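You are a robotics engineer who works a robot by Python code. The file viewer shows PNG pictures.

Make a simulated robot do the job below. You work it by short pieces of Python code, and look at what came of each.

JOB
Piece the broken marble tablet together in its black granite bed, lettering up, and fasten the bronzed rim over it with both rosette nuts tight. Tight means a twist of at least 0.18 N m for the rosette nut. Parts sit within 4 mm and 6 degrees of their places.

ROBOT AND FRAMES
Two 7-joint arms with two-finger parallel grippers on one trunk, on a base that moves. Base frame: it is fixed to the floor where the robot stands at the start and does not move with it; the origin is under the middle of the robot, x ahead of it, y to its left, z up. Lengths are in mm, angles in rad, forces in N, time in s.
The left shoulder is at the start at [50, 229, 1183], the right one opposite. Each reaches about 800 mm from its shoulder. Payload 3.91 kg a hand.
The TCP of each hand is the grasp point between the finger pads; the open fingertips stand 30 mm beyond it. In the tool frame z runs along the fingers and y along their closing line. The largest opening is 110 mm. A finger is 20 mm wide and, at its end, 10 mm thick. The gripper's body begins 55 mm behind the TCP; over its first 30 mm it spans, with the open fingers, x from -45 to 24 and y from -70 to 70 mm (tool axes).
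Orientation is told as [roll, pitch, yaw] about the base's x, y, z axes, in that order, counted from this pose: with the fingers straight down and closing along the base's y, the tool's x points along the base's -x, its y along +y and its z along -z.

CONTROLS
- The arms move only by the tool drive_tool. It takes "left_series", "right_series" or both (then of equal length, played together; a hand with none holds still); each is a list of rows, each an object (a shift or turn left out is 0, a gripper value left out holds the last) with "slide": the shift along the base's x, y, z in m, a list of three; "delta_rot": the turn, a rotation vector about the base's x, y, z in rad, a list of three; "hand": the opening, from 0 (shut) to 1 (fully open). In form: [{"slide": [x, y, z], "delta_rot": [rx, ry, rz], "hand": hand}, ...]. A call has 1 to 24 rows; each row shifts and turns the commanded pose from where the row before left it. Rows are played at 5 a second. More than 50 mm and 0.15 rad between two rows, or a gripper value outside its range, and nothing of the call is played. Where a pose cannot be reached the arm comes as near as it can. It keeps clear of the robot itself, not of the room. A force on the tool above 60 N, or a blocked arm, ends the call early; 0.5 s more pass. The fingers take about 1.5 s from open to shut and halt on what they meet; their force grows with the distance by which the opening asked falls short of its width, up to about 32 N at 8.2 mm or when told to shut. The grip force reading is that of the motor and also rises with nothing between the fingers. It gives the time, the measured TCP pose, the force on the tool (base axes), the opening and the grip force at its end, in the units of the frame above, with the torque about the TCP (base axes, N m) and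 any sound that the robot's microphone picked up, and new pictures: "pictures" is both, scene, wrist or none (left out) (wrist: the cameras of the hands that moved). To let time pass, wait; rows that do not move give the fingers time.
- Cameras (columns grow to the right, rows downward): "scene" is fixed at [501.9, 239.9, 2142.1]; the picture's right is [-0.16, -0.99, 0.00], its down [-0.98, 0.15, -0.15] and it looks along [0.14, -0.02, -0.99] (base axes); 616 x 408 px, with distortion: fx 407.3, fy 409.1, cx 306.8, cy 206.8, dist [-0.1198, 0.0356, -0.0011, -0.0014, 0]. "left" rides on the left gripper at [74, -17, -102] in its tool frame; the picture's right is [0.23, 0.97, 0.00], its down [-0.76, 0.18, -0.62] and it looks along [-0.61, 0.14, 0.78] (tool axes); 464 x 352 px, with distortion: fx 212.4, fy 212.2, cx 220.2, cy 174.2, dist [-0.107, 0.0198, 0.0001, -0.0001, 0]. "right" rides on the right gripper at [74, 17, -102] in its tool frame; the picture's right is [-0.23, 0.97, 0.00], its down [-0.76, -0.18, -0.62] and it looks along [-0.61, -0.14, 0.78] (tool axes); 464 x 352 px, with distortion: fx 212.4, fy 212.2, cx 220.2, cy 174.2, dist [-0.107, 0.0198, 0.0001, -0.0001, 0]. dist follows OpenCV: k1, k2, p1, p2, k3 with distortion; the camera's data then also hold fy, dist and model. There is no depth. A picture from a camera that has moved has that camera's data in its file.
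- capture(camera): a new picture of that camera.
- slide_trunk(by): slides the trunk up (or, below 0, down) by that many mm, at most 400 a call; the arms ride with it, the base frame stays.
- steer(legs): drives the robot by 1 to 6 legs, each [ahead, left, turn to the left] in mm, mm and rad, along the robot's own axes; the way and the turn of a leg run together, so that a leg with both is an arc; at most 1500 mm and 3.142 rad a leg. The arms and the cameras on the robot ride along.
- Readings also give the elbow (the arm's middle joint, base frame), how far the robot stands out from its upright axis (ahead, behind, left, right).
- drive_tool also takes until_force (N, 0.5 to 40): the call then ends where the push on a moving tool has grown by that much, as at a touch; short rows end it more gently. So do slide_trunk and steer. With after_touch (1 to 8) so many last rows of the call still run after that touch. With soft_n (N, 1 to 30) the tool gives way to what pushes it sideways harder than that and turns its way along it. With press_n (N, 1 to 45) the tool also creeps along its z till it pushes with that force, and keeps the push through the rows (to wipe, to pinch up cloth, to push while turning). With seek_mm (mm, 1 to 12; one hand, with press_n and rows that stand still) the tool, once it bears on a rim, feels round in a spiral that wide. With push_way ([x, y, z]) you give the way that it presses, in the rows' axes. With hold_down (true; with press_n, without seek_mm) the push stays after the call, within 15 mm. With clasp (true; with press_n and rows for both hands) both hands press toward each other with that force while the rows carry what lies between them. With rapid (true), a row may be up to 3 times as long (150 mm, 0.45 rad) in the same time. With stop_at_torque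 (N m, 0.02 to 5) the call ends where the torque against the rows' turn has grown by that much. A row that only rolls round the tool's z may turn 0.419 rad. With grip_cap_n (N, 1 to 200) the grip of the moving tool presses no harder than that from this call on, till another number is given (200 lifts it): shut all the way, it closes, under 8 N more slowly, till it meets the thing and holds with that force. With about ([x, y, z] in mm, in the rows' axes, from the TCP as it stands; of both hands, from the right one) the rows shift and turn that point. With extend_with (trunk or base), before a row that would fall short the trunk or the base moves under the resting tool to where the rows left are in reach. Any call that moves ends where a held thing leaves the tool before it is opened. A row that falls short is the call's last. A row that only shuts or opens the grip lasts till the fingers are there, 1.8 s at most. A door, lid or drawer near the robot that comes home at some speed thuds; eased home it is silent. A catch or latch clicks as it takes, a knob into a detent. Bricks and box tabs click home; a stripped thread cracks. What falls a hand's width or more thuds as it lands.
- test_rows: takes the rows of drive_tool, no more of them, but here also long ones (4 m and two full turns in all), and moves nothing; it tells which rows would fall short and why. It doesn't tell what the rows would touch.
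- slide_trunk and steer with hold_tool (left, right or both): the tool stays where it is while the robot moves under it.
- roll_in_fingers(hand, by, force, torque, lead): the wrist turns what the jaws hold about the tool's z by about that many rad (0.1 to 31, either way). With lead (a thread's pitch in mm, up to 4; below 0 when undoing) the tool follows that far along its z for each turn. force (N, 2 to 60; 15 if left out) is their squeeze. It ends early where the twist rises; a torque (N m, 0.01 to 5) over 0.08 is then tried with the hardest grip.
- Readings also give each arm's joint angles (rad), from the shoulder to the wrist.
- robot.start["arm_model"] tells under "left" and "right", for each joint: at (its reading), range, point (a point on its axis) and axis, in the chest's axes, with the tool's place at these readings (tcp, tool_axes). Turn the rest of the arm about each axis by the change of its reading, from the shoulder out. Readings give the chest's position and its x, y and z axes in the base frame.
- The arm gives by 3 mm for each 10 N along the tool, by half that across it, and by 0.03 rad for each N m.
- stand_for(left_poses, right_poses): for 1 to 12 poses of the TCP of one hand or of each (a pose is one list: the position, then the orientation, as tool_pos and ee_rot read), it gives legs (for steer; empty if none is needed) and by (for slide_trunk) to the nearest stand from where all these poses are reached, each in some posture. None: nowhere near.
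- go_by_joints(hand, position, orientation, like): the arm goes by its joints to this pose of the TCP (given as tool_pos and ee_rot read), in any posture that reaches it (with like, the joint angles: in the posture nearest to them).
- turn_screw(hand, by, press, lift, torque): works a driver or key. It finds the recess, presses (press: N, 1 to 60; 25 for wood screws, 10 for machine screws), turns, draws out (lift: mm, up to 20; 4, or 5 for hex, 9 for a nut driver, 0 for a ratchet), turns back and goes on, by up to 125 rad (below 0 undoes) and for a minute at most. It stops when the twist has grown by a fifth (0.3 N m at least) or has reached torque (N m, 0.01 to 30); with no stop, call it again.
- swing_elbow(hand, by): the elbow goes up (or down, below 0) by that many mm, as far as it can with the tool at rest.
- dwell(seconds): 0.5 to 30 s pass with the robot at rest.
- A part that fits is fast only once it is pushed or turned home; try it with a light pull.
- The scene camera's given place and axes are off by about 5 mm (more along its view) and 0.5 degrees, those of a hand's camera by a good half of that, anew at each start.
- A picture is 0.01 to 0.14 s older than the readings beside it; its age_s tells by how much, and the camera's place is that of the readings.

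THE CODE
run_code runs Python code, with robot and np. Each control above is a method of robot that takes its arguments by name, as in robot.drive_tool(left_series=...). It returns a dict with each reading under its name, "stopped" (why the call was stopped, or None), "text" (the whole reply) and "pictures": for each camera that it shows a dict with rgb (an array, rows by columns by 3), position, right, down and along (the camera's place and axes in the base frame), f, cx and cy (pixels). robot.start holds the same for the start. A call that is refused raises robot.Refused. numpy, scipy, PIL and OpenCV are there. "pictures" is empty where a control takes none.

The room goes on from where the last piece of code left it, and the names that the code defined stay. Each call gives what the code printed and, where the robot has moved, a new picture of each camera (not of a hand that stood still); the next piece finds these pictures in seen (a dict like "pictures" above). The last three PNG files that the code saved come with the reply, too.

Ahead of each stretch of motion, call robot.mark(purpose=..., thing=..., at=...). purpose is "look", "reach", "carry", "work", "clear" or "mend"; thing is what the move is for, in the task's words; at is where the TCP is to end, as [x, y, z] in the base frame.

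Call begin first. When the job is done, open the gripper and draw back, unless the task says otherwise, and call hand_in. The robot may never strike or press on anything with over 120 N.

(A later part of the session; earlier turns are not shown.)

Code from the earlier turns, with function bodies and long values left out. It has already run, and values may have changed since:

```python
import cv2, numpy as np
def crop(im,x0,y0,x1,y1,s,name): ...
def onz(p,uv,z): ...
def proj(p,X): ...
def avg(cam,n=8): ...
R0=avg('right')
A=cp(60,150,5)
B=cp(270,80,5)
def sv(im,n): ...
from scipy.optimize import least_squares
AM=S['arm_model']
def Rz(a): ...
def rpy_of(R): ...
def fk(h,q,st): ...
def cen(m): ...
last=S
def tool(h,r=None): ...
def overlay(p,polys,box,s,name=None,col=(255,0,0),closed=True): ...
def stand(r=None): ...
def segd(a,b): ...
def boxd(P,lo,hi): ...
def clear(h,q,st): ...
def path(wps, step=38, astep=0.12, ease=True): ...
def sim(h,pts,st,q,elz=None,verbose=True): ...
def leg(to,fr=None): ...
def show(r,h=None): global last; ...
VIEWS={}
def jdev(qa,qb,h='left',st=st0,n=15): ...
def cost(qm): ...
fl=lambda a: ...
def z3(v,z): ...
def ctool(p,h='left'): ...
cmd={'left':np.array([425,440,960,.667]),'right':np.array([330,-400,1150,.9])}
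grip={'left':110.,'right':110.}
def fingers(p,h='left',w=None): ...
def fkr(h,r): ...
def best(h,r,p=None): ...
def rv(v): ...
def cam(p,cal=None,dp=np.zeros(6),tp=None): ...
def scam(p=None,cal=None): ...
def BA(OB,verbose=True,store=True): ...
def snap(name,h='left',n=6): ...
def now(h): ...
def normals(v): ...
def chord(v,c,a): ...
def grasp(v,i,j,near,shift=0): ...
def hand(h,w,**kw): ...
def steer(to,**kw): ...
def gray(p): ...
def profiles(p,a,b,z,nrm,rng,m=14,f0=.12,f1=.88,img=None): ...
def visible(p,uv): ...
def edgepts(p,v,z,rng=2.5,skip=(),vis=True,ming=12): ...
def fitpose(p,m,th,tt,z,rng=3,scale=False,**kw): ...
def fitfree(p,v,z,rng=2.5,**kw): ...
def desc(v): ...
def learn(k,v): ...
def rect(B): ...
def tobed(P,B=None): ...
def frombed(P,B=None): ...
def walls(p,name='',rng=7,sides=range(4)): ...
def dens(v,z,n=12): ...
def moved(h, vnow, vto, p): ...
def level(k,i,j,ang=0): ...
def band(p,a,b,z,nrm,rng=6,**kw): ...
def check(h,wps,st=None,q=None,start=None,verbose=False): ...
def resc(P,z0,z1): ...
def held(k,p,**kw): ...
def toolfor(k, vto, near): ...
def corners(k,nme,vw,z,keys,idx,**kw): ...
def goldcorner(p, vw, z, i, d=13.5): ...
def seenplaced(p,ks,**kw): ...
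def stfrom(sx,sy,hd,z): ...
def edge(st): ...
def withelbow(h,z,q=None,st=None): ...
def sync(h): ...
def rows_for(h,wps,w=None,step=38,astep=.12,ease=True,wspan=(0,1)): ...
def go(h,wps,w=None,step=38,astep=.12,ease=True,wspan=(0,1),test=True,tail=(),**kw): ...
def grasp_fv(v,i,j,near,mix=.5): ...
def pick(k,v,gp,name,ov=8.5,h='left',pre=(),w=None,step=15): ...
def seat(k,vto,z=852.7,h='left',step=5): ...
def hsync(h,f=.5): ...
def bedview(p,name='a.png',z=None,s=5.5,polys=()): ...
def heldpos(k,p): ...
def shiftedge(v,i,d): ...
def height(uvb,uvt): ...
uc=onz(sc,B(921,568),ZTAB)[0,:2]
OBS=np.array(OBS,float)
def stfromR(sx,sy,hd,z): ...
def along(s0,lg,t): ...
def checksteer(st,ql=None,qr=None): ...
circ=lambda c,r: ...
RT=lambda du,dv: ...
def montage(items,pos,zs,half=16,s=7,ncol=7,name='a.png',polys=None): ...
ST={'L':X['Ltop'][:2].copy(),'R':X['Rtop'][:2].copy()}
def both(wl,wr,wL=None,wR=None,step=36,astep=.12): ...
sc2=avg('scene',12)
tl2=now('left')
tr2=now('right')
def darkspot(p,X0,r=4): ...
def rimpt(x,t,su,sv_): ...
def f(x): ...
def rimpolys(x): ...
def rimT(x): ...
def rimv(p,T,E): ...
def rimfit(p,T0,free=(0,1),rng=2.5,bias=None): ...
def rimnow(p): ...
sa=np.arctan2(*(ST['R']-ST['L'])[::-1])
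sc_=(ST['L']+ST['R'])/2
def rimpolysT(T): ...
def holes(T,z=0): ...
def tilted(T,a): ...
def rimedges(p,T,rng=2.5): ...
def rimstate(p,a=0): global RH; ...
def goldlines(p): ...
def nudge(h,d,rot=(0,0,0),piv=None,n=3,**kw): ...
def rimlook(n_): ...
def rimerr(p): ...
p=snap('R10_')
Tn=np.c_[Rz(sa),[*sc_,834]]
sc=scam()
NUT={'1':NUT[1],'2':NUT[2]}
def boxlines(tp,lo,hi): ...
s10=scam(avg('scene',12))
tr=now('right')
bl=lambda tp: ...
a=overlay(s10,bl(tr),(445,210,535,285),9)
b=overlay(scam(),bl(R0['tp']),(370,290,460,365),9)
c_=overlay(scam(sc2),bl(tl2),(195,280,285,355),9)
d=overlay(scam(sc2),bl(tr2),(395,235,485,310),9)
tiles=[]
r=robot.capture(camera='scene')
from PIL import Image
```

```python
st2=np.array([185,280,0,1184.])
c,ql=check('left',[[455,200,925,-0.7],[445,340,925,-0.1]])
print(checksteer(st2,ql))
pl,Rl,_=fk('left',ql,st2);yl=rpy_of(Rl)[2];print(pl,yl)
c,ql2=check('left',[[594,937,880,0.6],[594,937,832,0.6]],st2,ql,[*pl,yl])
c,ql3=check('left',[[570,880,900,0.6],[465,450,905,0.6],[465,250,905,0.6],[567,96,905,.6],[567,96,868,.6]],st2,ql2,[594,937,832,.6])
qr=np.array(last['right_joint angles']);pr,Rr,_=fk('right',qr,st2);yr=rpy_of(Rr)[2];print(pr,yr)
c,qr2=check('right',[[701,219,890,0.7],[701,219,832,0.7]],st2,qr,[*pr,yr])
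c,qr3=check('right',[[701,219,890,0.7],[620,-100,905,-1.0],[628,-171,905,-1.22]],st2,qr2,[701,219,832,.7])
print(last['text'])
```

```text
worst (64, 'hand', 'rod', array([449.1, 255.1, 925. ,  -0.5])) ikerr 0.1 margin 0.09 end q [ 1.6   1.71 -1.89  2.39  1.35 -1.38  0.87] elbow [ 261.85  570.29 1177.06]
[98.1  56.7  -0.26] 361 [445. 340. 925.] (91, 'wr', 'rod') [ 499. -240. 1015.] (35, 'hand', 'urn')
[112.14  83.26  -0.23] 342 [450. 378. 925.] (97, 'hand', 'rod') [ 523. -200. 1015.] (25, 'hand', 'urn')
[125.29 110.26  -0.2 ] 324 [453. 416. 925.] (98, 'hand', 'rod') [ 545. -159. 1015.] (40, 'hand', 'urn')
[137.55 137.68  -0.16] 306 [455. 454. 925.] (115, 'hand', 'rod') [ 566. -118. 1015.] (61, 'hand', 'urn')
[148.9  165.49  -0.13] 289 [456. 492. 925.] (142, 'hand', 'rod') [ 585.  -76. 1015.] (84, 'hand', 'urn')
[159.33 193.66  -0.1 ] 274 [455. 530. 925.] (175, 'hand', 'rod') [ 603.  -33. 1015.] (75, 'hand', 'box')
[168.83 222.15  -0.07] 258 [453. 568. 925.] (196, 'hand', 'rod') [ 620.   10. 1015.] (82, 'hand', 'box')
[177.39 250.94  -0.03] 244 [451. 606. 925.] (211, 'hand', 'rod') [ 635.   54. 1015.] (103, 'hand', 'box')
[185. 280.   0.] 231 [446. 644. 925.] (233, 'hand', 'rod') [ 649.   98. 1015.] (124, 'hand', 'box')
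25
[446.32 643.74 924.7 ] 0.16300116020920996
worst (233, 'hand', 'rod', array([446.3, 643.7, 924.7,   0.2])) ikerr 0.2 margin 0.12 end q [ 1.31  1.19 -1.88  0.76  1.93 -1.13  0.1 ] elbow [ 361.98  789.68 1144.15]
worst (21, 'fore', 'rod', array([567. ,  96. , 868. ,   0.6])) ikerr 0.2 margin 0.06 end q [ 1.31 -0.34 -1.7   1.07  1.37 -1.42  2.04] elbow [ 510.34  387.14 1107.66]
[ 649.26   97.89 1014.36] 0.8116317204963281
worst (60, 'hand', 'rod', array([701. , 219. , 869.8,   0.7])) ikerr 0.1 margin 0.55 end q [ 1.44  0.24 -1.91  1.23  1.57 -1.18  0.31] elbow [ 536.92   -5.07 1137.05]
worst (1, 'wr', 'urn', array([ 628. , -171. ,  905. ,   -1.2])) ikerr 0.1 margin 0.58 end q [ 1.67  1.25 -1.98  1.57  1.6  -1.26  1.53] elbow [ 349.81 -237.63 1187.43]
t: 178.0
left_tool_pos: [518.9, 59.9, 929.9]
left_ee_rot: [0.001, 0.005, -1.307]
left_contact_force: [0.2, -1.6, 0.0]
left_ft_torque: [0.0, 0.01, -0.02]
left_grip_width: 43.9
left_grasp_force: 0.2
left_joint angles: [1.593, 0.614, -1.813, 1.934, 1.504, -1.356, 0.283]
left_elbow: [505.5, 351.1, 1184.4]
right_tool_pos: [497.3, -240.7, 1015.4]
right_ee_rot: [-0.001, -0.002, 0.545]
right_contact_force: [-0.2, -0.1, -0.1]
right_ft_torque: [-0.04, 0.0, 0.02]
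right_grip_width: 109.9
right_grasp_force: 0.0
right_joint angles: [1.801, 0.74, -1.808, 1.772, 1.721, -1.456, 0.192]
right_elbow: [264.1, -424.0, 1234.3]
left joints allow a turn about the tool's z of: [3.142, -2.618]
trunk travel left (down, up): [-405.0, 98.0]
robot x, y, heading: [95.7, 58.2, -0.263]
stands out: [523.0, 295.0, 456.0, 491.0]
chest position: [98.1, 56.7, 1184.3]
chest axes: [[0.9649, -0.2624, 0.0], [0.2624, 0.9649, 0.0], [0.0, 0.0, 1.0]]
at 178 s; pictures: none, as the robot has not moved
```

```python
for tgt in ([440,200,925,-0.6],[430,150,925,-0.7],[445,250,925,-0.4]):
    c,ql=check('left',[tgt])
    print(checksteer(st2,ql))
    pl,Rl,_=fk('left',ql,st2);yl=rpy_of(Rl)[2];print(pl,yl)
    c,ql2=check('left',[[594,937,880,0.6],[594,937,832,0.6]],st2,ql,[*pl,yl])
print(AM['left']['range'])
```

```text
worst (92, 'fore', 'rod', array([520. ,  60. , 930. ,  -1.3])) ikerr 0.1 margin 0.09 end q [ 1.59  1.15 -1.89  2.42  1.34 -1.37  0.96] elbow [ 416.99  492.69 1180.1 ]
[98.1  56.7  -0.26] 361 [440. 200. 925.] (97, 'hand', 'rod') [ 499. -240. 1015.] (35, 'hand', 'urn')
[112.14  83.26  -0.23] 342 [449. 238. 925.] (67, 'hand', 'rod') [ 523. -200. 1015.] (25, 'hand', 'urn')
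[125.29 110.26  -0.2 ] 324 [457. 276. 925.] (55, 'hand', 'rod') [ 545. -159. 1015.] (40, 'hand', 'urn')
[137.55 137.68  -0.16] 306 [464. 314. 925.] (67, 'hand', 'rod') [ 566. -118. 1015.] (61, 'hand', 'urn')
[148.9  165.49  -0.13] 289 [469. 352. 925.] (72, 'wr', 'rod') [ 585.  -76. 1015.] (84, 'hand', 'urn')
[159.33 193.66  -0.1 ] 274 [473. 391. 925.] (87, 'wr', 'rod') [ 603.  -33. 1015.] (75, 'hand', 'box')
[168.83 222.15  -0.07] 258 [476. 430. 925.] (106, 'hand', 'rod') [ 620.   10. 1015.] (82, 'hand', 'box')
[177.39 250.94  -0.03] 244 [478. 468. 925.] (122, 'hand', 'rod') [ 635.   54. 1015.] (103, 'hand', 'box')
[185. 280.   0.] 231 [478. 507. 925.] (148, 'hand', 'rod') [ 649.   98. 1015.] (124, 'hand', 'box')
25
[477.9  507.26 924.7 ] -0.33701867464059043
worst (148, 'hand', 'rod', array([477.9, 507.3, 924.7,  -0.3])) ikerr 0.2 margin 0.09 end q [ 1.31  1.19 -1.88  0.76  1.93 -1.13  0.1 ] elbow [ 361.9   789.7  1144.01]
worst (92, 'fore', 'rod', array([520. ,  60. , 930. ,  -1.3])) ikerr 0.1 margin 0.12 end q [ 1.57  0.93 -1.87  2.39  1.35 -1.37  1.04] elbow [ 460.8   442.3  1178.67]
[98.1  56.7  -0.26] 361 [430. 150. 925.] (120, 'fore', 'rod') [ 499. -240. 1015.] (35, 'hand', 'urn')
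[112.14  83.26  -0.23] 342 [441. 187. 925.] (109, 'hand', 'rod') [ 523. -200. 1015.] (25, 'hand', 'urn')
[125.29 110.26  -0.2 ] 324 [450. 225. 925.] (74, 'hand', 'rod') [ 545. -159. 1015.] (40, 'hand', 'urn')
[137.55 137.68  -0.16] 306 [459. 263. 925.] (50, 'hand', 'rod') [ 566. -118. 1015.] (61, 'hand', 'urn')
[148.9  165.49  -0.13] 289 [466. 302. 925.] (55, 'hand', 'rod') [ 585.  -76. 1015.] (84, 'hand', 'urn')
[159.33 193.66  -0.1 ] 274 [472. 340. 925.] (66, 'wr', 'rod') [ 603.  -33. 1015.] (75, 'hand', 'box')
[168.83 222.15  -0.07] 258 [476. 379. 925.] (78, 'wr', 'rod') [ 620.   10. 1015.] (82, 'hand', 'box')
[177.39 250.94  -0.03] 244 [479. 417. 925.] (100, 'wr', 'rod') [ 635.   54. 1015.] (103, 'hand', 'box')
[185. 280.   0.] 231 [481. 456. 925.] (116, 'hand', 'rod') [ 649.   98. 1015.] (124, 'hand', 'box')
25
[481.25 456.38 924.7 ] -0.43703213398143714
worst (116, 'hand', 'rod', array([481.2, 456.4, 924.7,  -0.4])) ikerr 0.2 margin 0.12 end q [ 1.31  1.19 -1.88  0.76  1.92 -1.13  0.1 ] elbow [ 361.8   789.72 1143.86]
worst (68, 'hand', 'rod', array([454.9, 224.8, 925.7,  -0.5])) ikerr 0.1 margin 0.08 end q [ 1.59  1.36 -1.9   2.43  1.34 -1.37  0.96] elbow [ 363.87  532.26 1179.64]
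[98.1  56.7  -0.26] 361 [445. 250. 925.] (71, 'hand', 'rod') [ 499. -240. 1015.] (35, 'hand', 'urn')
[112.14  83.26  -0.23] 342 [453. 288. 925.] (74, 'hand', 'rod') [ 523. -200. 1015.] (25, 'hand', 'urn')
[125.29 110.26  -0.2 ] 324 [459. 326. 925.] (75, 'wr', 'rod') [ 545. -159. 1015.] (40, 'hand', 'urn')
[137.55 137.68  -0.16] 306 [464. 364. 925.] (82, 'wr', 'rod') [ 566. -118. 1015.] (61, 'hand', 'urn')
[148.9  165.49  -0.13] 289 [467. 403. 925.] (96, 'hand', 'rod') [ 585.  -76. 1015.] (84, 'hand', 'urn')
[159.33 193.66  -0.1 ] 274 [470. 441. 925.] (105, 'hand', 'rod') [ 603.  -33. 1015.] (75, 'hand', 'box')
[168.83 222.15  -0.07] 258 [471. 480. 925.] (127, 'hand', 'rod') [ 620.   10. 1015.] (82, 'hand', 'box')
[177.39 250.94  -0.03] 244 [471. 518. 925.] (157, 'hand', 'rod') [ 635.   54. 1015.] (103, 'hand', 'box')
[185. 280.   0.] 231 [470. 557. 925.] (191, 'hand', 'rod') [ 649.   98. 1015.] (124, 'hand', 'box')
25
[469.73 556.84 924.7 ] -0.13700939786623412
worst (186, 'hand', 'rod', array([482.4, 595.7, 924.6,  -0.1])) ikerr 0.2 margin 0.08 end q [ 1.31  1.19 -1.88  0.76  1.92 -1.13  0.1 ] elbow [ 361.86  789.7  1143.97]
[[-1.15192, 2.96706], [-0.40143, 2.56563], [-2.56563, 2.56563], [0.03491, 2.51327], [-2.86234, 2.86234], [-2.00713, 2.00713], [-3.00197, 3.00197]]
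at 178 s; pictures: none, as the robot has not moved
```

```python
robot.mark(purpose='reach',thing='rosette nut',at=[594,937,832])
go('left',[[430,155,925,-0.7]],w=44)
m=checksteer(st2)
assert m>=20
steer([185,280,0])
sync('left');sync('right');print(cmd,edge(stand()))
c,ql2=check('left',[[594,937,885,0.6],[594,937,832,0.6]])
c,qr2=check('right',[[701,219,885,0.7],[701,219,832,0.7]])
```

```text
t 179.8 stopped None stand [  97.8    56.7    -0.26 1183.1 ]
left [430.0, 154.4, 924.4] [-0.004, 0.007, -0.704] F [-0.5, -0.6, 0.0] T [0.01, 0.02, -0.01] w 43.9 g 0.0
   q [1.578, 0.955, -1.878, 2.398, 1.354, -1.365, 1.026] elbow [459.8, 448.3, 1180.3] (121, 'fore', 'rod')
   rows 7 cmd [430.  155.  925.   -0.7] est [429.6  154.75 923.58] [  -3.3     4.98 -703.2 ]
[97.8  56.7  -0.26] 362 [429. 156. 923.] (121, 'fore', 'rod') [ 499. -240. 1014.] (35, 'hand', 'urn')
[111.87  83.25  -0.23] 342 [440. 193. 923.] (105, 'hand', 'rod') [ 522. -200. 1014.] (25, 'hand', 'urn')
[125.06 110.25  -0.2 ] 324 [449. 231. 923.] (71, 'hand', 'rod') [ 545. -159. 1014.] (40, 'hand', 'urn')
[137.36 137.67  -0.16] 306 [457. 269. 923.] (50, 'hand', 'rod') [ 565. -118. 1014.] (61, 'hand', 'urn')
[148.75 165.48  -0.13] 290 [464. 307. 923.] (59, 'hand', 'rod') [ 585.  -76. 1014.] (84, 'hand', 'urn')
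[159.22 193.65  -0.1 ] 274 [470. 345. 923.] (68, 'wr', 'rod') [ 603.  -33. 1014.] (75, 'hand', 'box')
[168.76 222.14  -0.07] 258 [474. 384. 923.] (82, 'wr', 'rod') [ 620.   10. 1014.] (82, 'hand', 'box')
[177.36 250.94  -0.03] 244 [477. 423. 923.] (105, 'wr', 'rod') [ 635.   54. 1014.] (104, 'hand', 'box')
[185. 280.   0.] 231 [479. 462. 923.] (120, 'hand', 'rod') [ 649.   98. 1014.] (124, 'hand', 'box')
t 182.6 stopped None stand [ 184.2  278.3   -0.  1182.3]
left [480.0, 458.1, 924.1] [-0.004, 0.006, -0.441] F [0.6, 0.1, 0.0] T [0.01, 0.03, -0.01] w 43.9 g 0.1
   q [1.578, 0.955, -1.878, 2.396, 1.356, -1.365, 1.025] elbow [432.4, 748.8, 1178.0] (119, 'hand', 'rod')
right [649.8, 93.6, 1015.7] [0.0, -0.001, 0.816] F [-0.3, 0.7, -0.2] T [0.01, 0.0, 0.0] w 109.9 g 0.0
   q [1.803, 0.74, -1.806, 1.772, 1.723, -1.459, 0.183] elbow [472.7, -147.6, 1234.0] (123, 'hand', 'box')
base [186.9, 274.7, -0.002] cmd {'left': array([479.78, 458.99, 925.  ,  -0.44]), 'right': array([ 647.41,   94.92, 1015.  ,    0.81])}
{'left': array([479.54, 458.71, 923.11,  -0.44]), 'right': array([ 648.74,   94.46, 1014.71,    0.82])} 231.93841440000003
worst (119, 'hand', 'rod', array([479.5, 458.7, 923.1,  -0.4])) ikerr 0.2 margin 0.11 end q [ 1.32  1.19 -1.88  0.75  1.93 -1.13  0.09] elbow [ 362.57  787.47 1142.58]
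worst (60, 'hand', 'rod', array([701. , 219. , 870. ,   0.7])) ikerr 0.1 margin 0.54 end q [ 1.44  0.23 -1.91  1.22  1.57 -1.18  0.31] elbow [ 536.07   -5.04 1135.89]
at 183 s; pictures: scene, right, left
```

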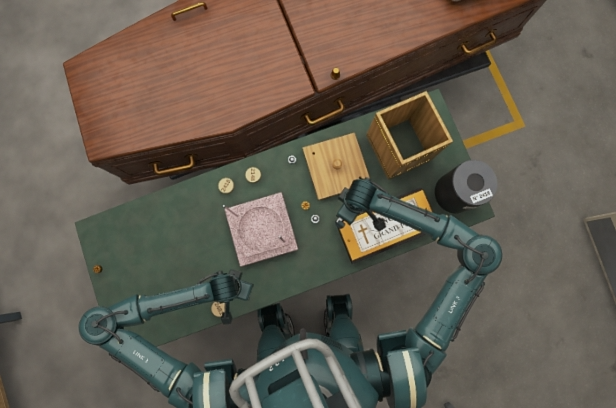

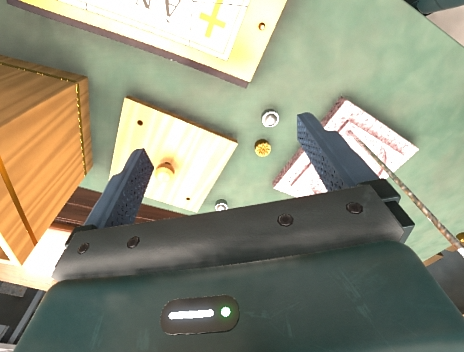

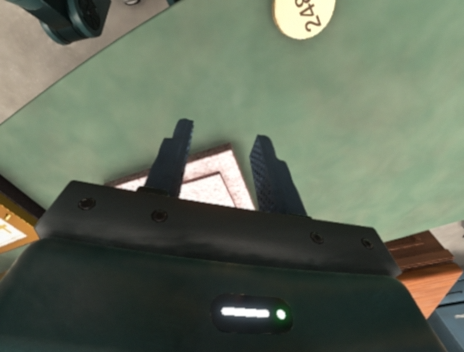

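```python
check('right',[[695,205,940,0.55],[700.5,218.5,868,0.5]])
robot.mark(purpose='reach',thing='rosette nuts',at=[594,937,868])
both([[575,880,915,0.45],[594,937,868,0.6]],[[695,205,940,0.55],[700.5,218.5,868,0.5]],40,38)
pL=snap('nut1a','left');pR=snap('nut2a','right')
for h,p,c in (('left',pL,(594.5,937)),('right',pR,(700.5,218.5))):
    print(now(h))
    uv=proj(p,[[*c,814]])[0].astype(int)
    overlay(p,[z3(circ(c,12),814),z3(circ(c,12),798),[[*c,814]]],(uv[0]-50,uv[1]-40,uv[0]+50,uv[1]+40),8,h+'_n.png')
```

```text
worst (55, 'hand', 'rod', array([700.3, 218.1, 879.9,   0.5])) ikerr 0.0 margin 0.54 end q [ 1.51  0.26 -1.89  1.29  1.61 -1.23  0.53] elbow [ 537.03  -13.29 1157.57]
t 186.5 stopped None stand [ 184.   278.7   -0.  1182.8]
left [593.4, 938.5, 867.7] [-0.002, -0.001, 0.604] F [-0.1, 0.3, 0.5] T [-0.01, 0.02, -0.01] w 39.6 g 0.0
   q [1.426, 1.248, -1.901, 0.827, 1.868, -1.199, 0.136] elbow [348.7, 794.2, 1161.3] (372, 'up', 'rod')
right [701.7, 216.9, 869.0] [-0.002, 0.002, 0.497] F [0.3, 0.9, 0.4] T [-0.02, 0.02, -0.04] w 37.4 g 0.0
   q [1.504, 0.26, -1.89, 1.281, 1.606, -1.234, 0.527] elbow [537.9, -14.7, 1160.6] (55, 'hand', 'rod')
(array([593.32, 938.5 , 867.06]), array([[-0.82, -0.57,  0.  ],
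       [-0.57,  0.82, -0.  ],
       [-0.  , -0.  , -1.  ]]))
(array([701.45, 217.85, 867.86]), array([[-0.88, -0.48, -0.  ],
       [-0.48,  0.88, -0.  ],
       [ 0.  , -0.  , -1.  ]]))
at 186 s; pictures: scene, right, left, left_n.png, right_n.png
```

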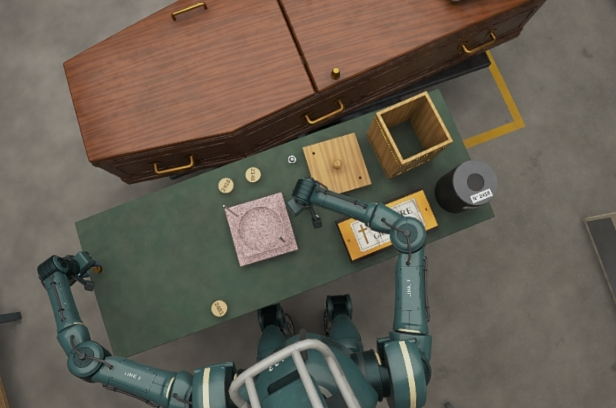

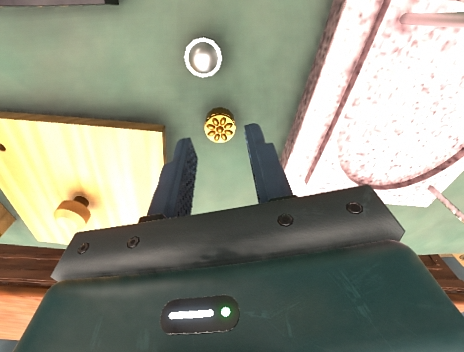

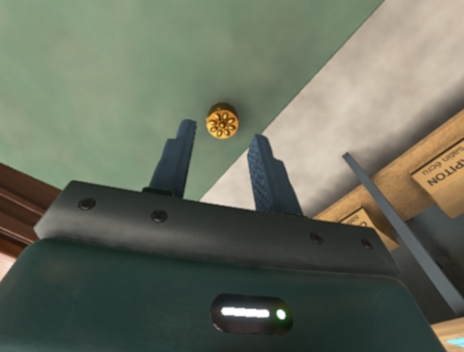

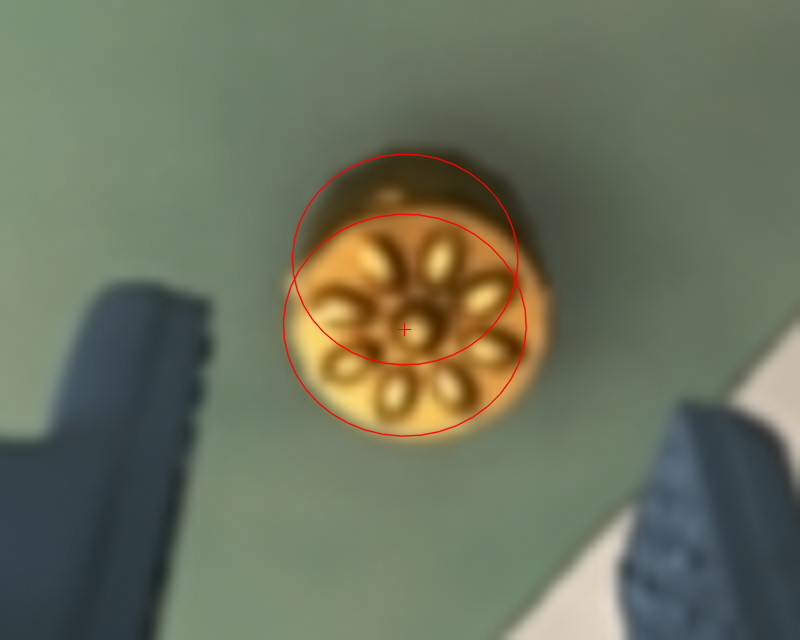

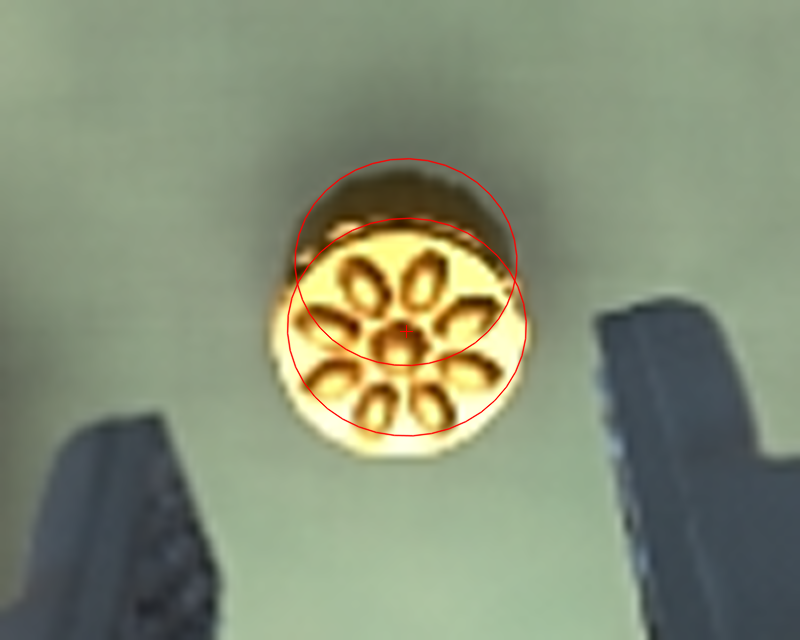

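```python
from scipy.ndimage import map_coordinates,gaussian_filter
def silh(p,c,z=810):
    uv0=proj(p,[[*c,z]])[0];im=p['rgb'].astype(float);pts=[]
    for a in np.linspace(0,2*np.pi,72,endpoint=False):
        rr=np.arange(11,25,.1);u=uv0[0]+rr*np.cos(a);v=uv0[1]+rr*np.sin(a)
        ch=[map_coordinates(im[...,k],[v,u],order=3) for k in range(3)]
        s=(ch[2]-ch[0]*.5-ch[1]*.3)/(ch[0]+ch[1]+ch[2]+30)+ (ch[1]-ch[0])/(ch[0]+ch[1]+ch[2]+30)
        g=np.gradient(gaussian_filter(s,4));i=g.argmax();pts.append((u[i],v[i]))
    return np.array(pts)
from scipy.spatial import ConvexHull
def hull(p,c,r,h,z0=798):
    X=np.r_[z3(circ(c,r),z0),z3(circ(c,r),z0+h)];uv=proj(p,X);return uv[ConvexHull(uv).vertices]
def sdist(poly,pts): 
    P=poly.astype(np.float32);return np.array([cv2.pointPolygonTest(P,(float(a),float(b)),True) for a,b in pts])
NF={}
for h,p,c in (('left',pL,(593,937.5)),('right',pR,(702,218.5))):
    S=silh(p,c)
    s=least_squares(lambda x:sdist(hull(p,x[:2],x[2],x[3]),S),[*c,13,15],loss='soft_l1',f_scale=.3,diff_step=None,jac=lambda x:np.array([(sdist(hull(p,(x+d)[:2],(x+d)[2],(x+d)[3]),S)-sdist(hull(p,(x-d)[:2],(x-d)[2],(x-d)[3]),S))/.1 for d in np.eye(4)*.05]).T)
    x=s.x;NF[h]=x;print(h,x,np.std(s.fun))
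    uv=proj(p,[[*c,814]])[0].astype(int);box=(uv[0]-40,uv[1]-32,uv[0]+40,uv[1]+32)
    im=overlay(p,[z3(circ(x[:2],x[2]),798+x[3]),z3(circ(x[:2],x[2]),798),[[*x[:2],798+x[3]]]],box,10)
    for q in S: cv2.circle(im,tuple(int(a) for a in (q-box[:2]+.5)*10-.5),2,(0,0,255),-1)
    sv(im,h+'_n.png')
```

```text
left [597.44 942.54  14.27   2.21] 1.7646280081402324
right [ 775.08  238.9    18.19 -158.07] 4.304541840635651
at 186 s; pictures: left_n.png, right_n.png
```

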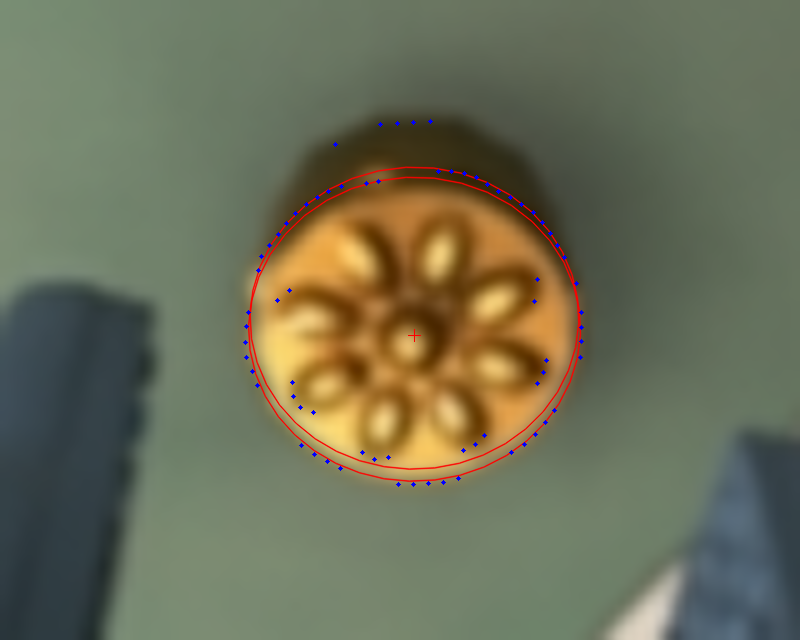

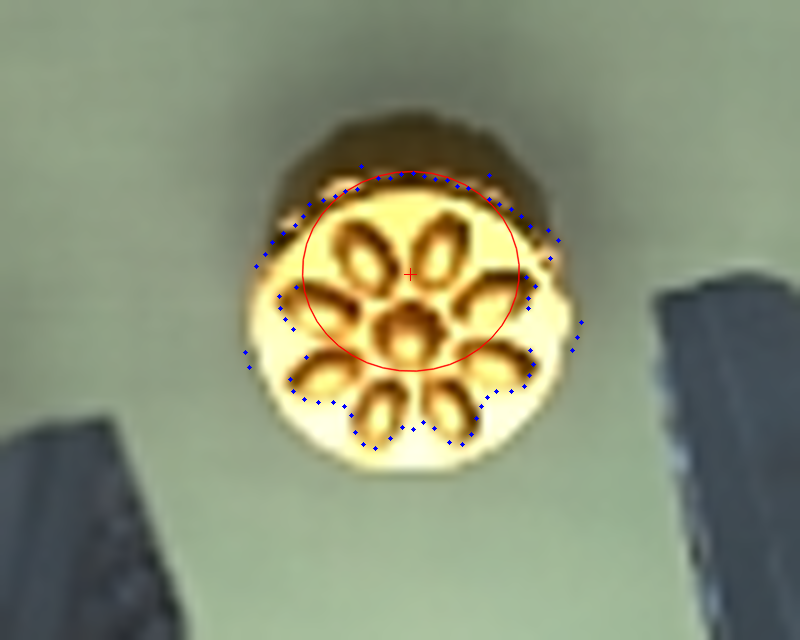

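```python
MP={'left':([(247,330),(258,385),(310,452),(410,484),(510,453),(555,410),(581,335),(574,280)],[(285,198),(335,140),(400,116),(440,115),(490,135),(530,172),(553,215)]),
'right':([(247,330),(262,390),(320,452),(410,475),(500,450),(555,390),(571,325)],[(283,195),(335,135),(410,110),(480,130),(535,185)])}
for h,p,c in (('left',pL,(593,937.5)),('right',pR,(702,218.5))):
    uv=proj(p,[[*c,814]])[0].astype(int);box=(uv[0]-40,uv[1]-32,uv[0]+40,uv[1]+32)
    T,B=[(np.array(a)+.5)/10-.5+box[:2] for a in MP[h]]
    def f(x,free):
        return np.r_[np.linalg.norm(onz(p,T,798+x[3])[:,:2]-x[:2],axis=1)-x[2],np.linalg.norm(onz(p,B,798)[:,:2]-x[:2],axis=1)-(x[4] if free else x[2])]
    for free in (1,0):
        s=least_squares(f,[*c,13,15,13],args=(free,));print(h,s.x,np.std(s.fun))
    x=s.x;NF[h]=x
    overlay(p,[z3(circ(x[:2],x[2]),798+x[3]),z3(circ(x[:2],x[2]),798),[[*x[:2],798+x[3]]]],box,10,h+'_n.png')
print(list(VIEWS))
```

```text
left [592.97 937.57  13.17  16.38  12.  ] 0.12254042307814518
left [593.91 938.58  13.14  14.12  13.  ] 0.30443711343392105
right [701.61 218.11  12.94  17.85  11.78] 0.11340827181100255
right [702.92 218.48  12.88  15.74  13.  ] 0.2687151385589739
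['E1', 'E2', 'L0', 'R0', 'E3', 'E4', 'E5', 'E6', 'E7', 'E8', 'E9', 'E10', 'E11', 'E12', 'X1', 'X_grip', 'X2', 'X3', 'X4', 'X5', 'A0', 'A_grip', 'A2', 'A3', 'O1', 'OTT_grip', 'O2', 'O3', 'O4', 'O5', 'O6', 'G1', 'G_grip', 'G2', 'G3', 'G4', 'G5', 'G6', 'P1', 'ERT_grip', 'P2', 'P3', 'P4', 'P5', 'P6', 'R1', 'Rim0', 'D0', 'D1', 'RAND_grip', 'D2', 'D3', 'D4', 'D5', 'D6', 'R1_', 'Rr1', 'R2_', 'R3_', 'R4_', 'R5_', 'R6_', 'Rr2', 'R7_', 'RrR7_', 'R8_', 'Rr8', 'R9_', 'Rr9', 'R10_', 'Rr10', 'nut1a', 'nut2a']
at 186 s; pictures: left_n.png, right_n.png
```

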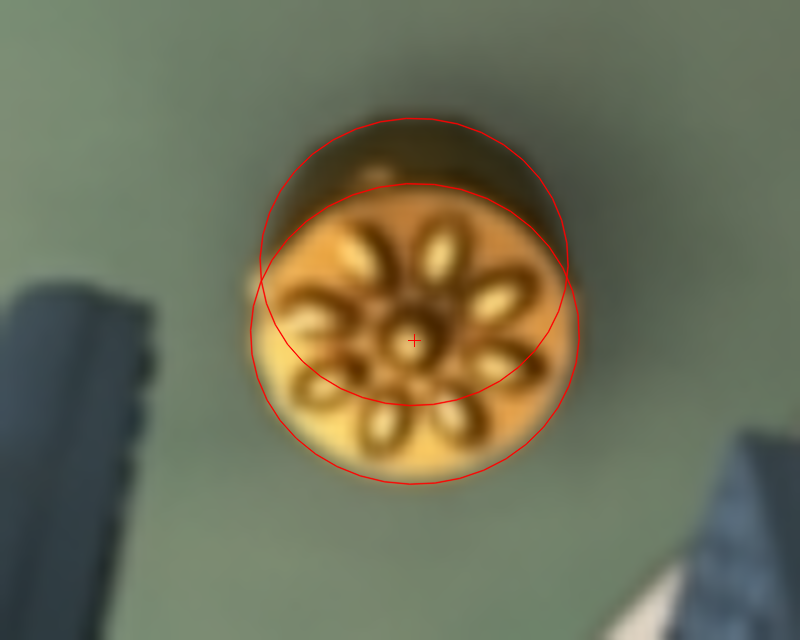

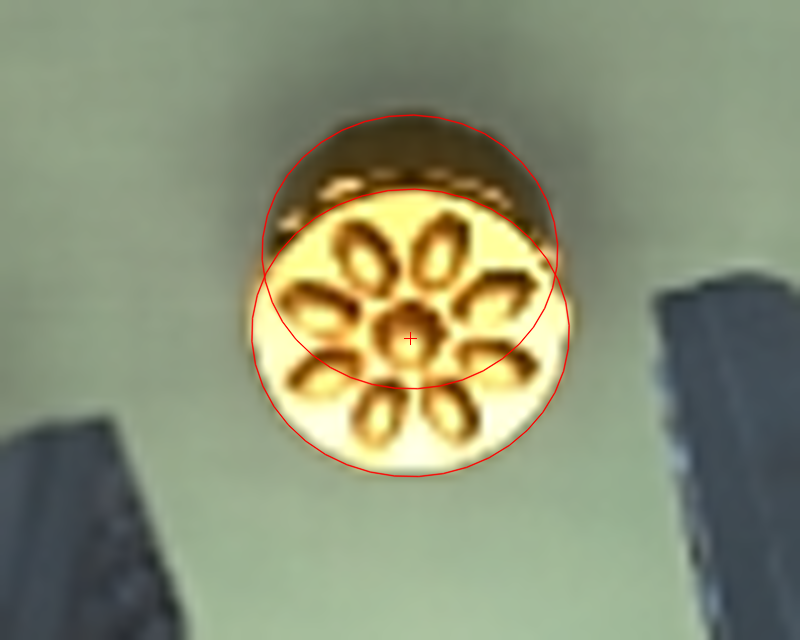

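```python
hsync('left',.6);hsync('right',.6)
robot.mark(purpose='reach',thing='rosette nuts',at=[593.6,938.2,833])
both([[593.6,938.2,832.7,0.6]],[[702.4,218.3,833,0.5]],step=14)
pL2=snap('nut1b','left');pR2=snap('nut2b','right')
for h,p in (('left',pL2),('right',pR2)):
    print(now(h));x=NF[h]
    uv=proj(p,[[*x[:2],814]])[0].astype(int);box=(uv[0]-50,uv[1]-40,uv[0]+50,uv[1]+40);print(box)
    overlay(p,[z3(circ(x[:2],x[2]),798+x[3]),z3(circ(x[:2],x[2]),798),[[*x[:2],798+x[3]]]],box,8,h+'_n.png')
```

```text
t 188.0 stopped None stand [ 184.1  278.6   -0.  1182.8]
left [593.1, 938.1, 833.8] [0.0, -0.002, 0.594] F [0.2, -0.6, -0.1] T [-0.02, 0.03, -0.01] w 39.6 g 0.1
   q [1.311, 1.19, -1.881, 0.744, 1.932, -1.133, 0.084] elbow [362.8, 787.5, 1145.8] (372, 'up', 'rod')
right [702.3, 219.7, 834.6] [-0.002, 0.003, 0.499] F [-0.7, -0.1, -0.5] T [-0.03, 0.02, -0.02] w 37.4 g 0.2
   q [1.435, 0.232, -1.902, 1.218, 1.567, -1.189, 0.508] elbow [537.2, -5.5, 1137.7] (55, 'hand', 'rod')
(array([593.24, 937.97, 832.82]), array([[-0.83, -0.56,  0.  ],
       [-0.56,  0.83, -0.  ],
       [-0.  , -0.  , -1.  ]]))
(np.int64(172), np.int64(109), np.int64(272), np.int64(189))
(array([701.87, 219.59, 833.37]), array([[-0.88, -0.48, -0.  ],
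       [-0.48,  0.88, -0.  ],
       [ 0.  , -0.  , -1.  ]]))
(np.int64(167), np.int64(111), np.int64(267), np.int64(191))
at 188 s; pictures: scene, right, left, left_n.png, right_n.png
```

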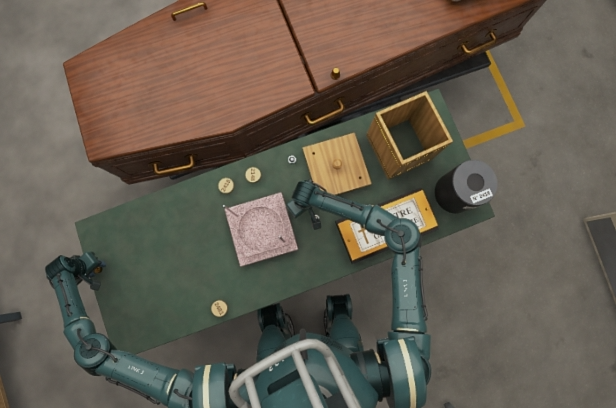

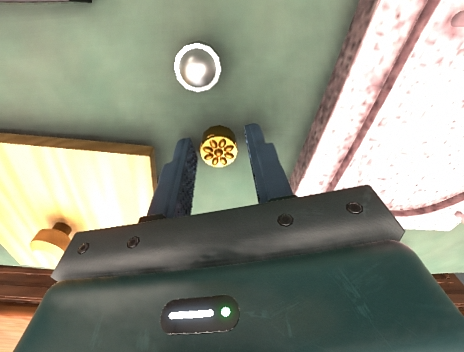

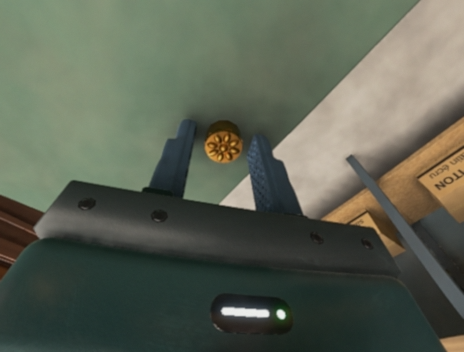

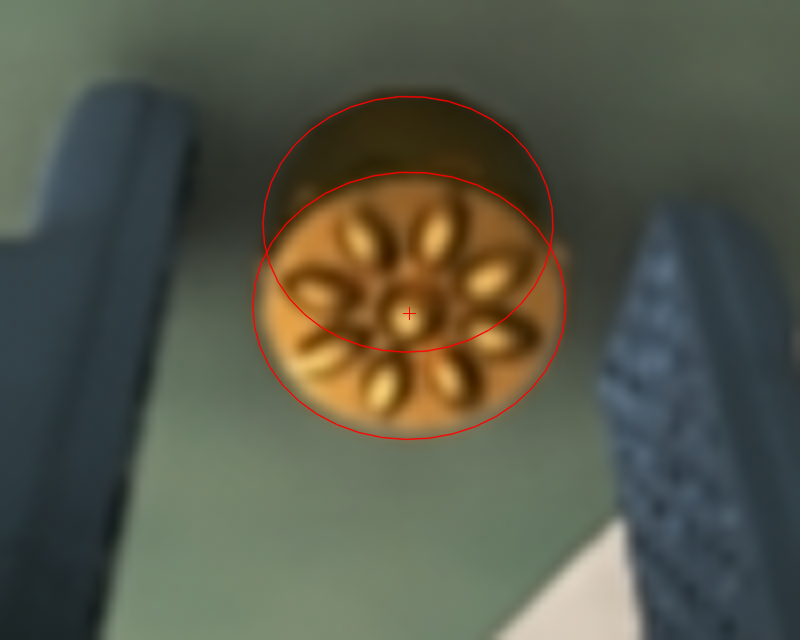

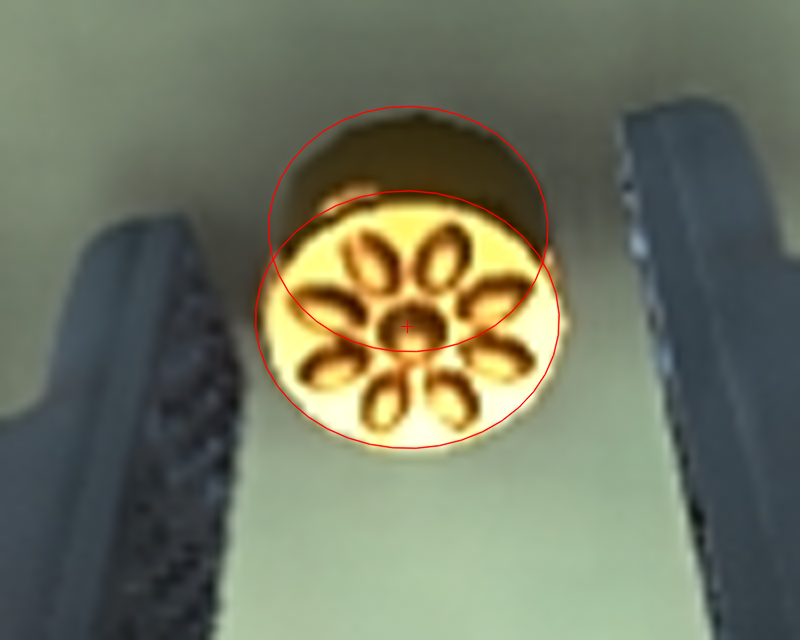

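```python
robot.mark(purpose='reach',thing='rosette nuts',at=[593.6,938.2,833])
r=show(robot.drive_tool(left_series=[dict(hand=0.)],right_series=[dict(hand=0.)]));grip['left']=grip['right']=0
pL3=snap('nut1g','left');pR3=snap('nut2g','right')
for h,p in (('left',pL3),('right',pR3)):
    t,R=now(h);print(t);c=(t+R[:,2]*25)[:2]
    box=(170,110,270,190)
    overlay(p,[z3(circ(c,12.5),814),z3(circ(c,12.5),798),[[*c,814]]],box,8,h+'_n.png')
```

```text
t 188.7 stopped None stand [ 184.1  278.7   -0.  1182.8]
left [593.1, 938.1, 833.8] [-0.002, -0.002, 0.594] F [0.1, 0.6, -0.1] T [-0.04, 0.03, 0.04] w 25.1 g 31.7
   q [1.311, 1.19, -1.881, 0.744, 1.932, -1.133, 0.084] elbow [362.8, 787.5, 1145.8] (372, 'up', 'rod')
right [702.7, 219.6, 834.4] [-0.001, 0.0, 0.496] F [-1.3, -0.2, -0.4] T [0.02, -0.02, -0.01] w 24.5 g 32.0
   q [1.435, 0.232, -1.902, 1.215, 1.567, -1.189, 0.506] elbow [537.2, -5.5, 1137.7] (56, 'hand', 'rod')
[593.24 938.01 832.82]
[702.49 219.31 833.26]
at 189 s; pictures: scene, right, left, left_n.png, right_n.png
```

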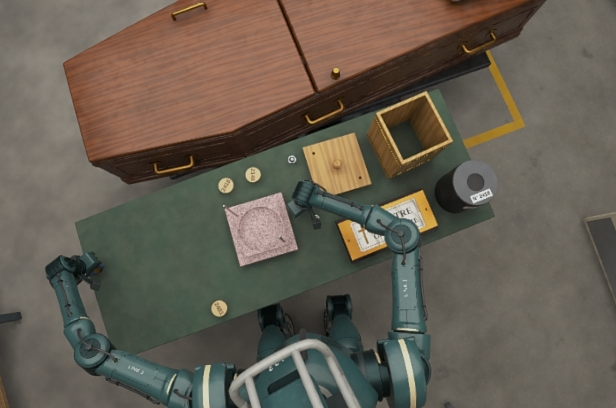

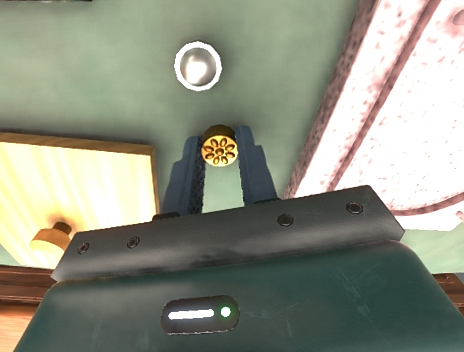

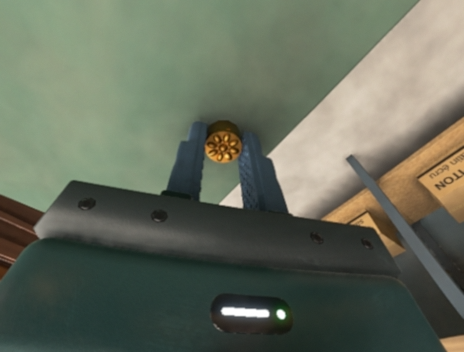

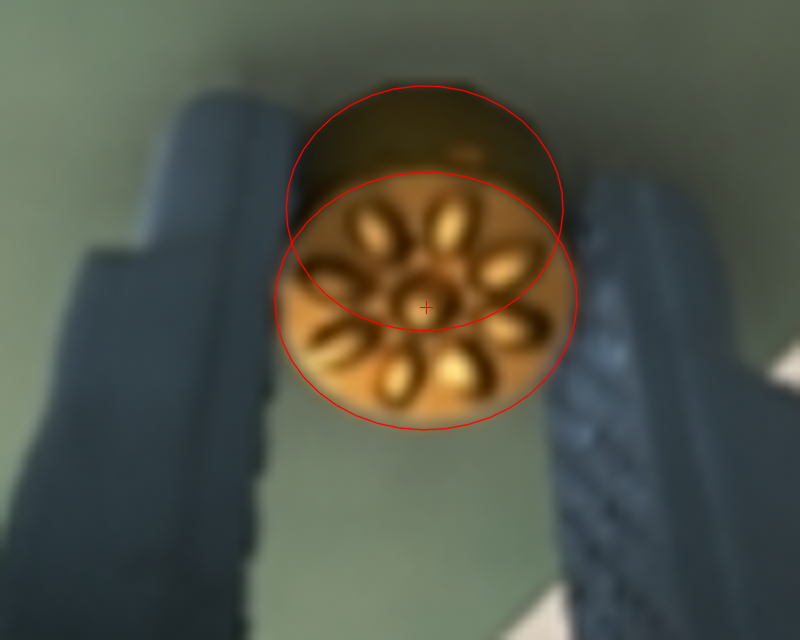

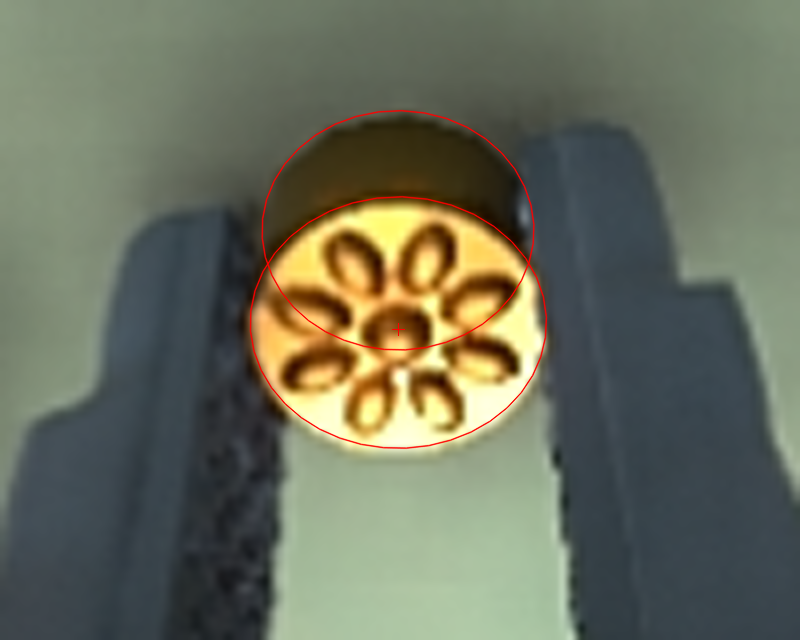

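```python
wl=[[590,930,875,0.6],[555,820,900,0.6],[470,460,905,0.6],[470,250,905,0.6],[550,115,900,.6],[566.9,96.3,890,.6]]
wr=[[700,214,880,0.48],[670,130,925,0.1],[605,-140,935,-1.1],[612,-160,930,-1.22]]
c,ql=check('left',wl);c,qr=check('right',wr)
print(len(rows_for('left',wl,None,46,.14)[0]),len(rows_for('right',wr,None,46,.14)[0]))
c,ql2=check('left',[[566.9,96.3,869,.6]],q=ql,start=wl[-1])
for z in (1060,1080,1100,1120,1140,1160,1180):
    q=withelbow('left',z,ql2);print(z,fk('left',q,stand())[2][3],clear('left',q,stand()),q)
rl,pl=rows_for('left',wl,None,46,.14);rr,pr=rows_for('right',wr,None,46,.14)
print(robot.test_rows(left_series=rl)['text'])
for i in range(len(pl)): print(pl[i].round(1),pr[min(i,len(pr)-1)].round(1))
```

```text
worst (27, 'fore', 'rod', array([566.9,  96.3, 890. ,   0.6])) ikerr 0.2 margin 0.08 end q [ 1.36 -0.32 -1.68  1.12  1.4  -1.45  2.06] elbow [ 515.01  389.9  1119.67]
worst (23, 'hand', 'urn', array([ 612. , -160. ,  930. ,   -1.2])) ikerr 0.1 margin 0.61 end q [ 1.73  1.31 -1.96  1.68  1.59 -1.33  1.58] elbow [ 332.4  -244.82 1190.72]
23 16
worst (21, 'fore', 'rod', array([566.9,  96.3, 869. ,   0.6])) ikerr 0.0 margin 0.07 end q [ 1.32 -0.33 -1.71  1.09  1.38 -1.42  2.05] elbow [ 511.41  387.6  1109.03]
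1060 [ 493.6   387.96 1060.02] (20, 'fore', 'rod') [ 1.12 -0.33 -1.45  1.09  1.07 -1.6   1.98]
1080 [ 502.78  389.36 1080.01] (17, 'fore', 'rod') [ 1.2  -0.32 -1.56  1.09  1.2  -1.52  2.02]
1100 [ 509.28  388.59 1100.  ] (19, 'fore', 'rod') [ 1.28 -0.33 -1.66  1.09  1.33 -1.45  2.04]
1120 [ 513.36  385.87 1120.  ] (24, 'fore', 'rod') [ 1.36 -0.34 -1.76  1.09  1.45 -1.37  2.06]
1140 [ 515.08  381.24 1139.99] (32, 'fore', 'rod') [ 1.44 -0.36 -1.86  1.09  1.58 -1.3   2.06]
1160 [ 514.37  374.65 1159.98] (43, 'fore', 'rod') [ 1.52 -0.38 -1.96  1.09  1.71 -1.22  2.05]
1180 [ 514.37  374.49 1160.97] (43, 'fore', 'rod') [ 1.52 -0.38 -1.97  1.09  1.71 -1.21  2.05]
left hand would fall short: row 22, 23 (row 22: the arm would meet the other arm; short by 13.0 mm and 0.0 rad; the last pose is in reach with the trunk moved by 50.0 mm; with extend_with the robot looks for a place from which the rows are in reach)
[593.6 938.2 832.7   0.6] [702.4 218.3 833.    0.5]
[593.  937.3 847.3   0.6] [702.2 217.9 847.3   0.5]
[588.9 927.3 877.8   0.6] [700.1 214.2 879.3   0.5]
[575.7 888.2 892.1   0.6] [689.9 188.3 906.3   0.4]
[562.7 846.6 898.2   0.6] [679.6 159.4 918.8   0.2]
[550.5 804.3 900.5   0.6] [670.1 130.3 925.    0.1]
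[537.7 762.2 901.6   0.6] [661.  100.5 927.2  -0. ]
[524.3 720.3 902.6   0.6] [651.5  69.9 929.1  -0.2]
[511.1 678.3 903.3   0.6] [641.9  38.7 930.8  -0.3]
[498.6 636.  904.    0.6] [632.7   7.5 932.1  -0.4]
[487.5 593.4 904.4   0.6] [624.1 -23.5 933.2  -0.6]
[478.5 550.3 904.7   0.6] [616.7 -53.7 934.   -0.7]
[472.4 506.7 904.9   0.6] [610.8 -82.8 934.5  -0.8]
[470.  462.8 905.    0.6] [ 606.8 -110.3  934.9   -0.9]
[470.  418.7 905.    0.6] [ 605.  -135.9  935.    -1.1]
[470.  374.7 905.    0.6] [ 608.7 -153.   932.3   -1.2]
[470.  330.7 905.    0.6] [ 612.  -160.   930.    -1.2]
[470.  286.6 905.    0.6] [ 612.  -160.   930.    -1.2]
[470.4 242.6 905.    0.6] [ 612.  -160.   930.    -1.2]
[484.6 201.2 904.5   0.6] [ 612.  -160.   930.    -1.2]
[509.3 164.9 903.4   0.6] [ 612.  -160.   930.    -1.2]
[537.2 130.9 901.4   0.6] [ 612.  -160.   930.    -1.2]
[557.8 105.8 896.5   0.6] [ 612.  -160.   930.    -1.2]
[566.9  96.3 890.    0.6] [ 612.  -160.   930.    -1.2]
at 189 s; pictures: scene
```

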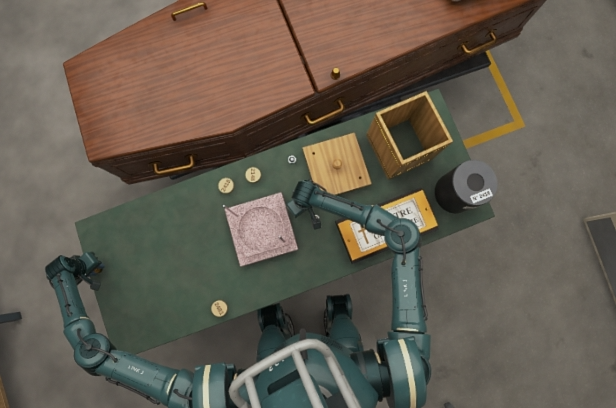

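```python
robot.mark(purpose='carry',thing='rosette nuts',at=[566.9,96.3,890])
both(wl,wr,step=46,astep=.14)
pL4=snap('nut1c','left');pR4=snap('nut2c','right')
for h,p,k in (('left',pL4,'L'),('right',pR4,'R')):
    t,R=now(h);print(t,rpy_of(R));c=ST[k][:2]
    uv=proj(p,[[*c,840]])[0].astype(int);box=(uv[0]-50,uv[1]-30,uv[0]+50,uv[1]+50)
    overlay(p,[z3(circ(c,3.5),842.7),z3(circ(c,3.5),834)],box,8,h+'_n.png')
```

```text
t 193.7 stopped None stand [ 185.1  278.7   -0.  1181.7]
left [567.1, 96.1, 889.8] [0.0, 0.0, 0.594] F [-1.0, 0.2, 0.1] T [0.0, -0.02, -0.02] w 25.1 g 31.9
   q [1.389, -0.325, -1.716, 1.126, 1.45, -1.421, 2.066] elbow [517.2, 388.3, 1127.6] (30, 'fore', 'rod')
right [611.7, -158.8, 930.8] [-0.003, 0.0, -1.215] F [0.7, 0.1, -1.2] T [0.02, 0.01, 0.01] w 24.5 g 32.2
   q [1.74, 1.306, -1.969, 1.688, 1.587, -1.335, 1.583] elbow [332.1, -245.8, 1191.4] (24, 'hand', 'urn')
[566.55  96.21 889.55] [ 0.   -0.    0.59]
[ 611.63 -158.78  930.25] [-0.   -0.   -1.21]
at 194 s; pictures: scene, right, left, left_n.png, right_n.png
```

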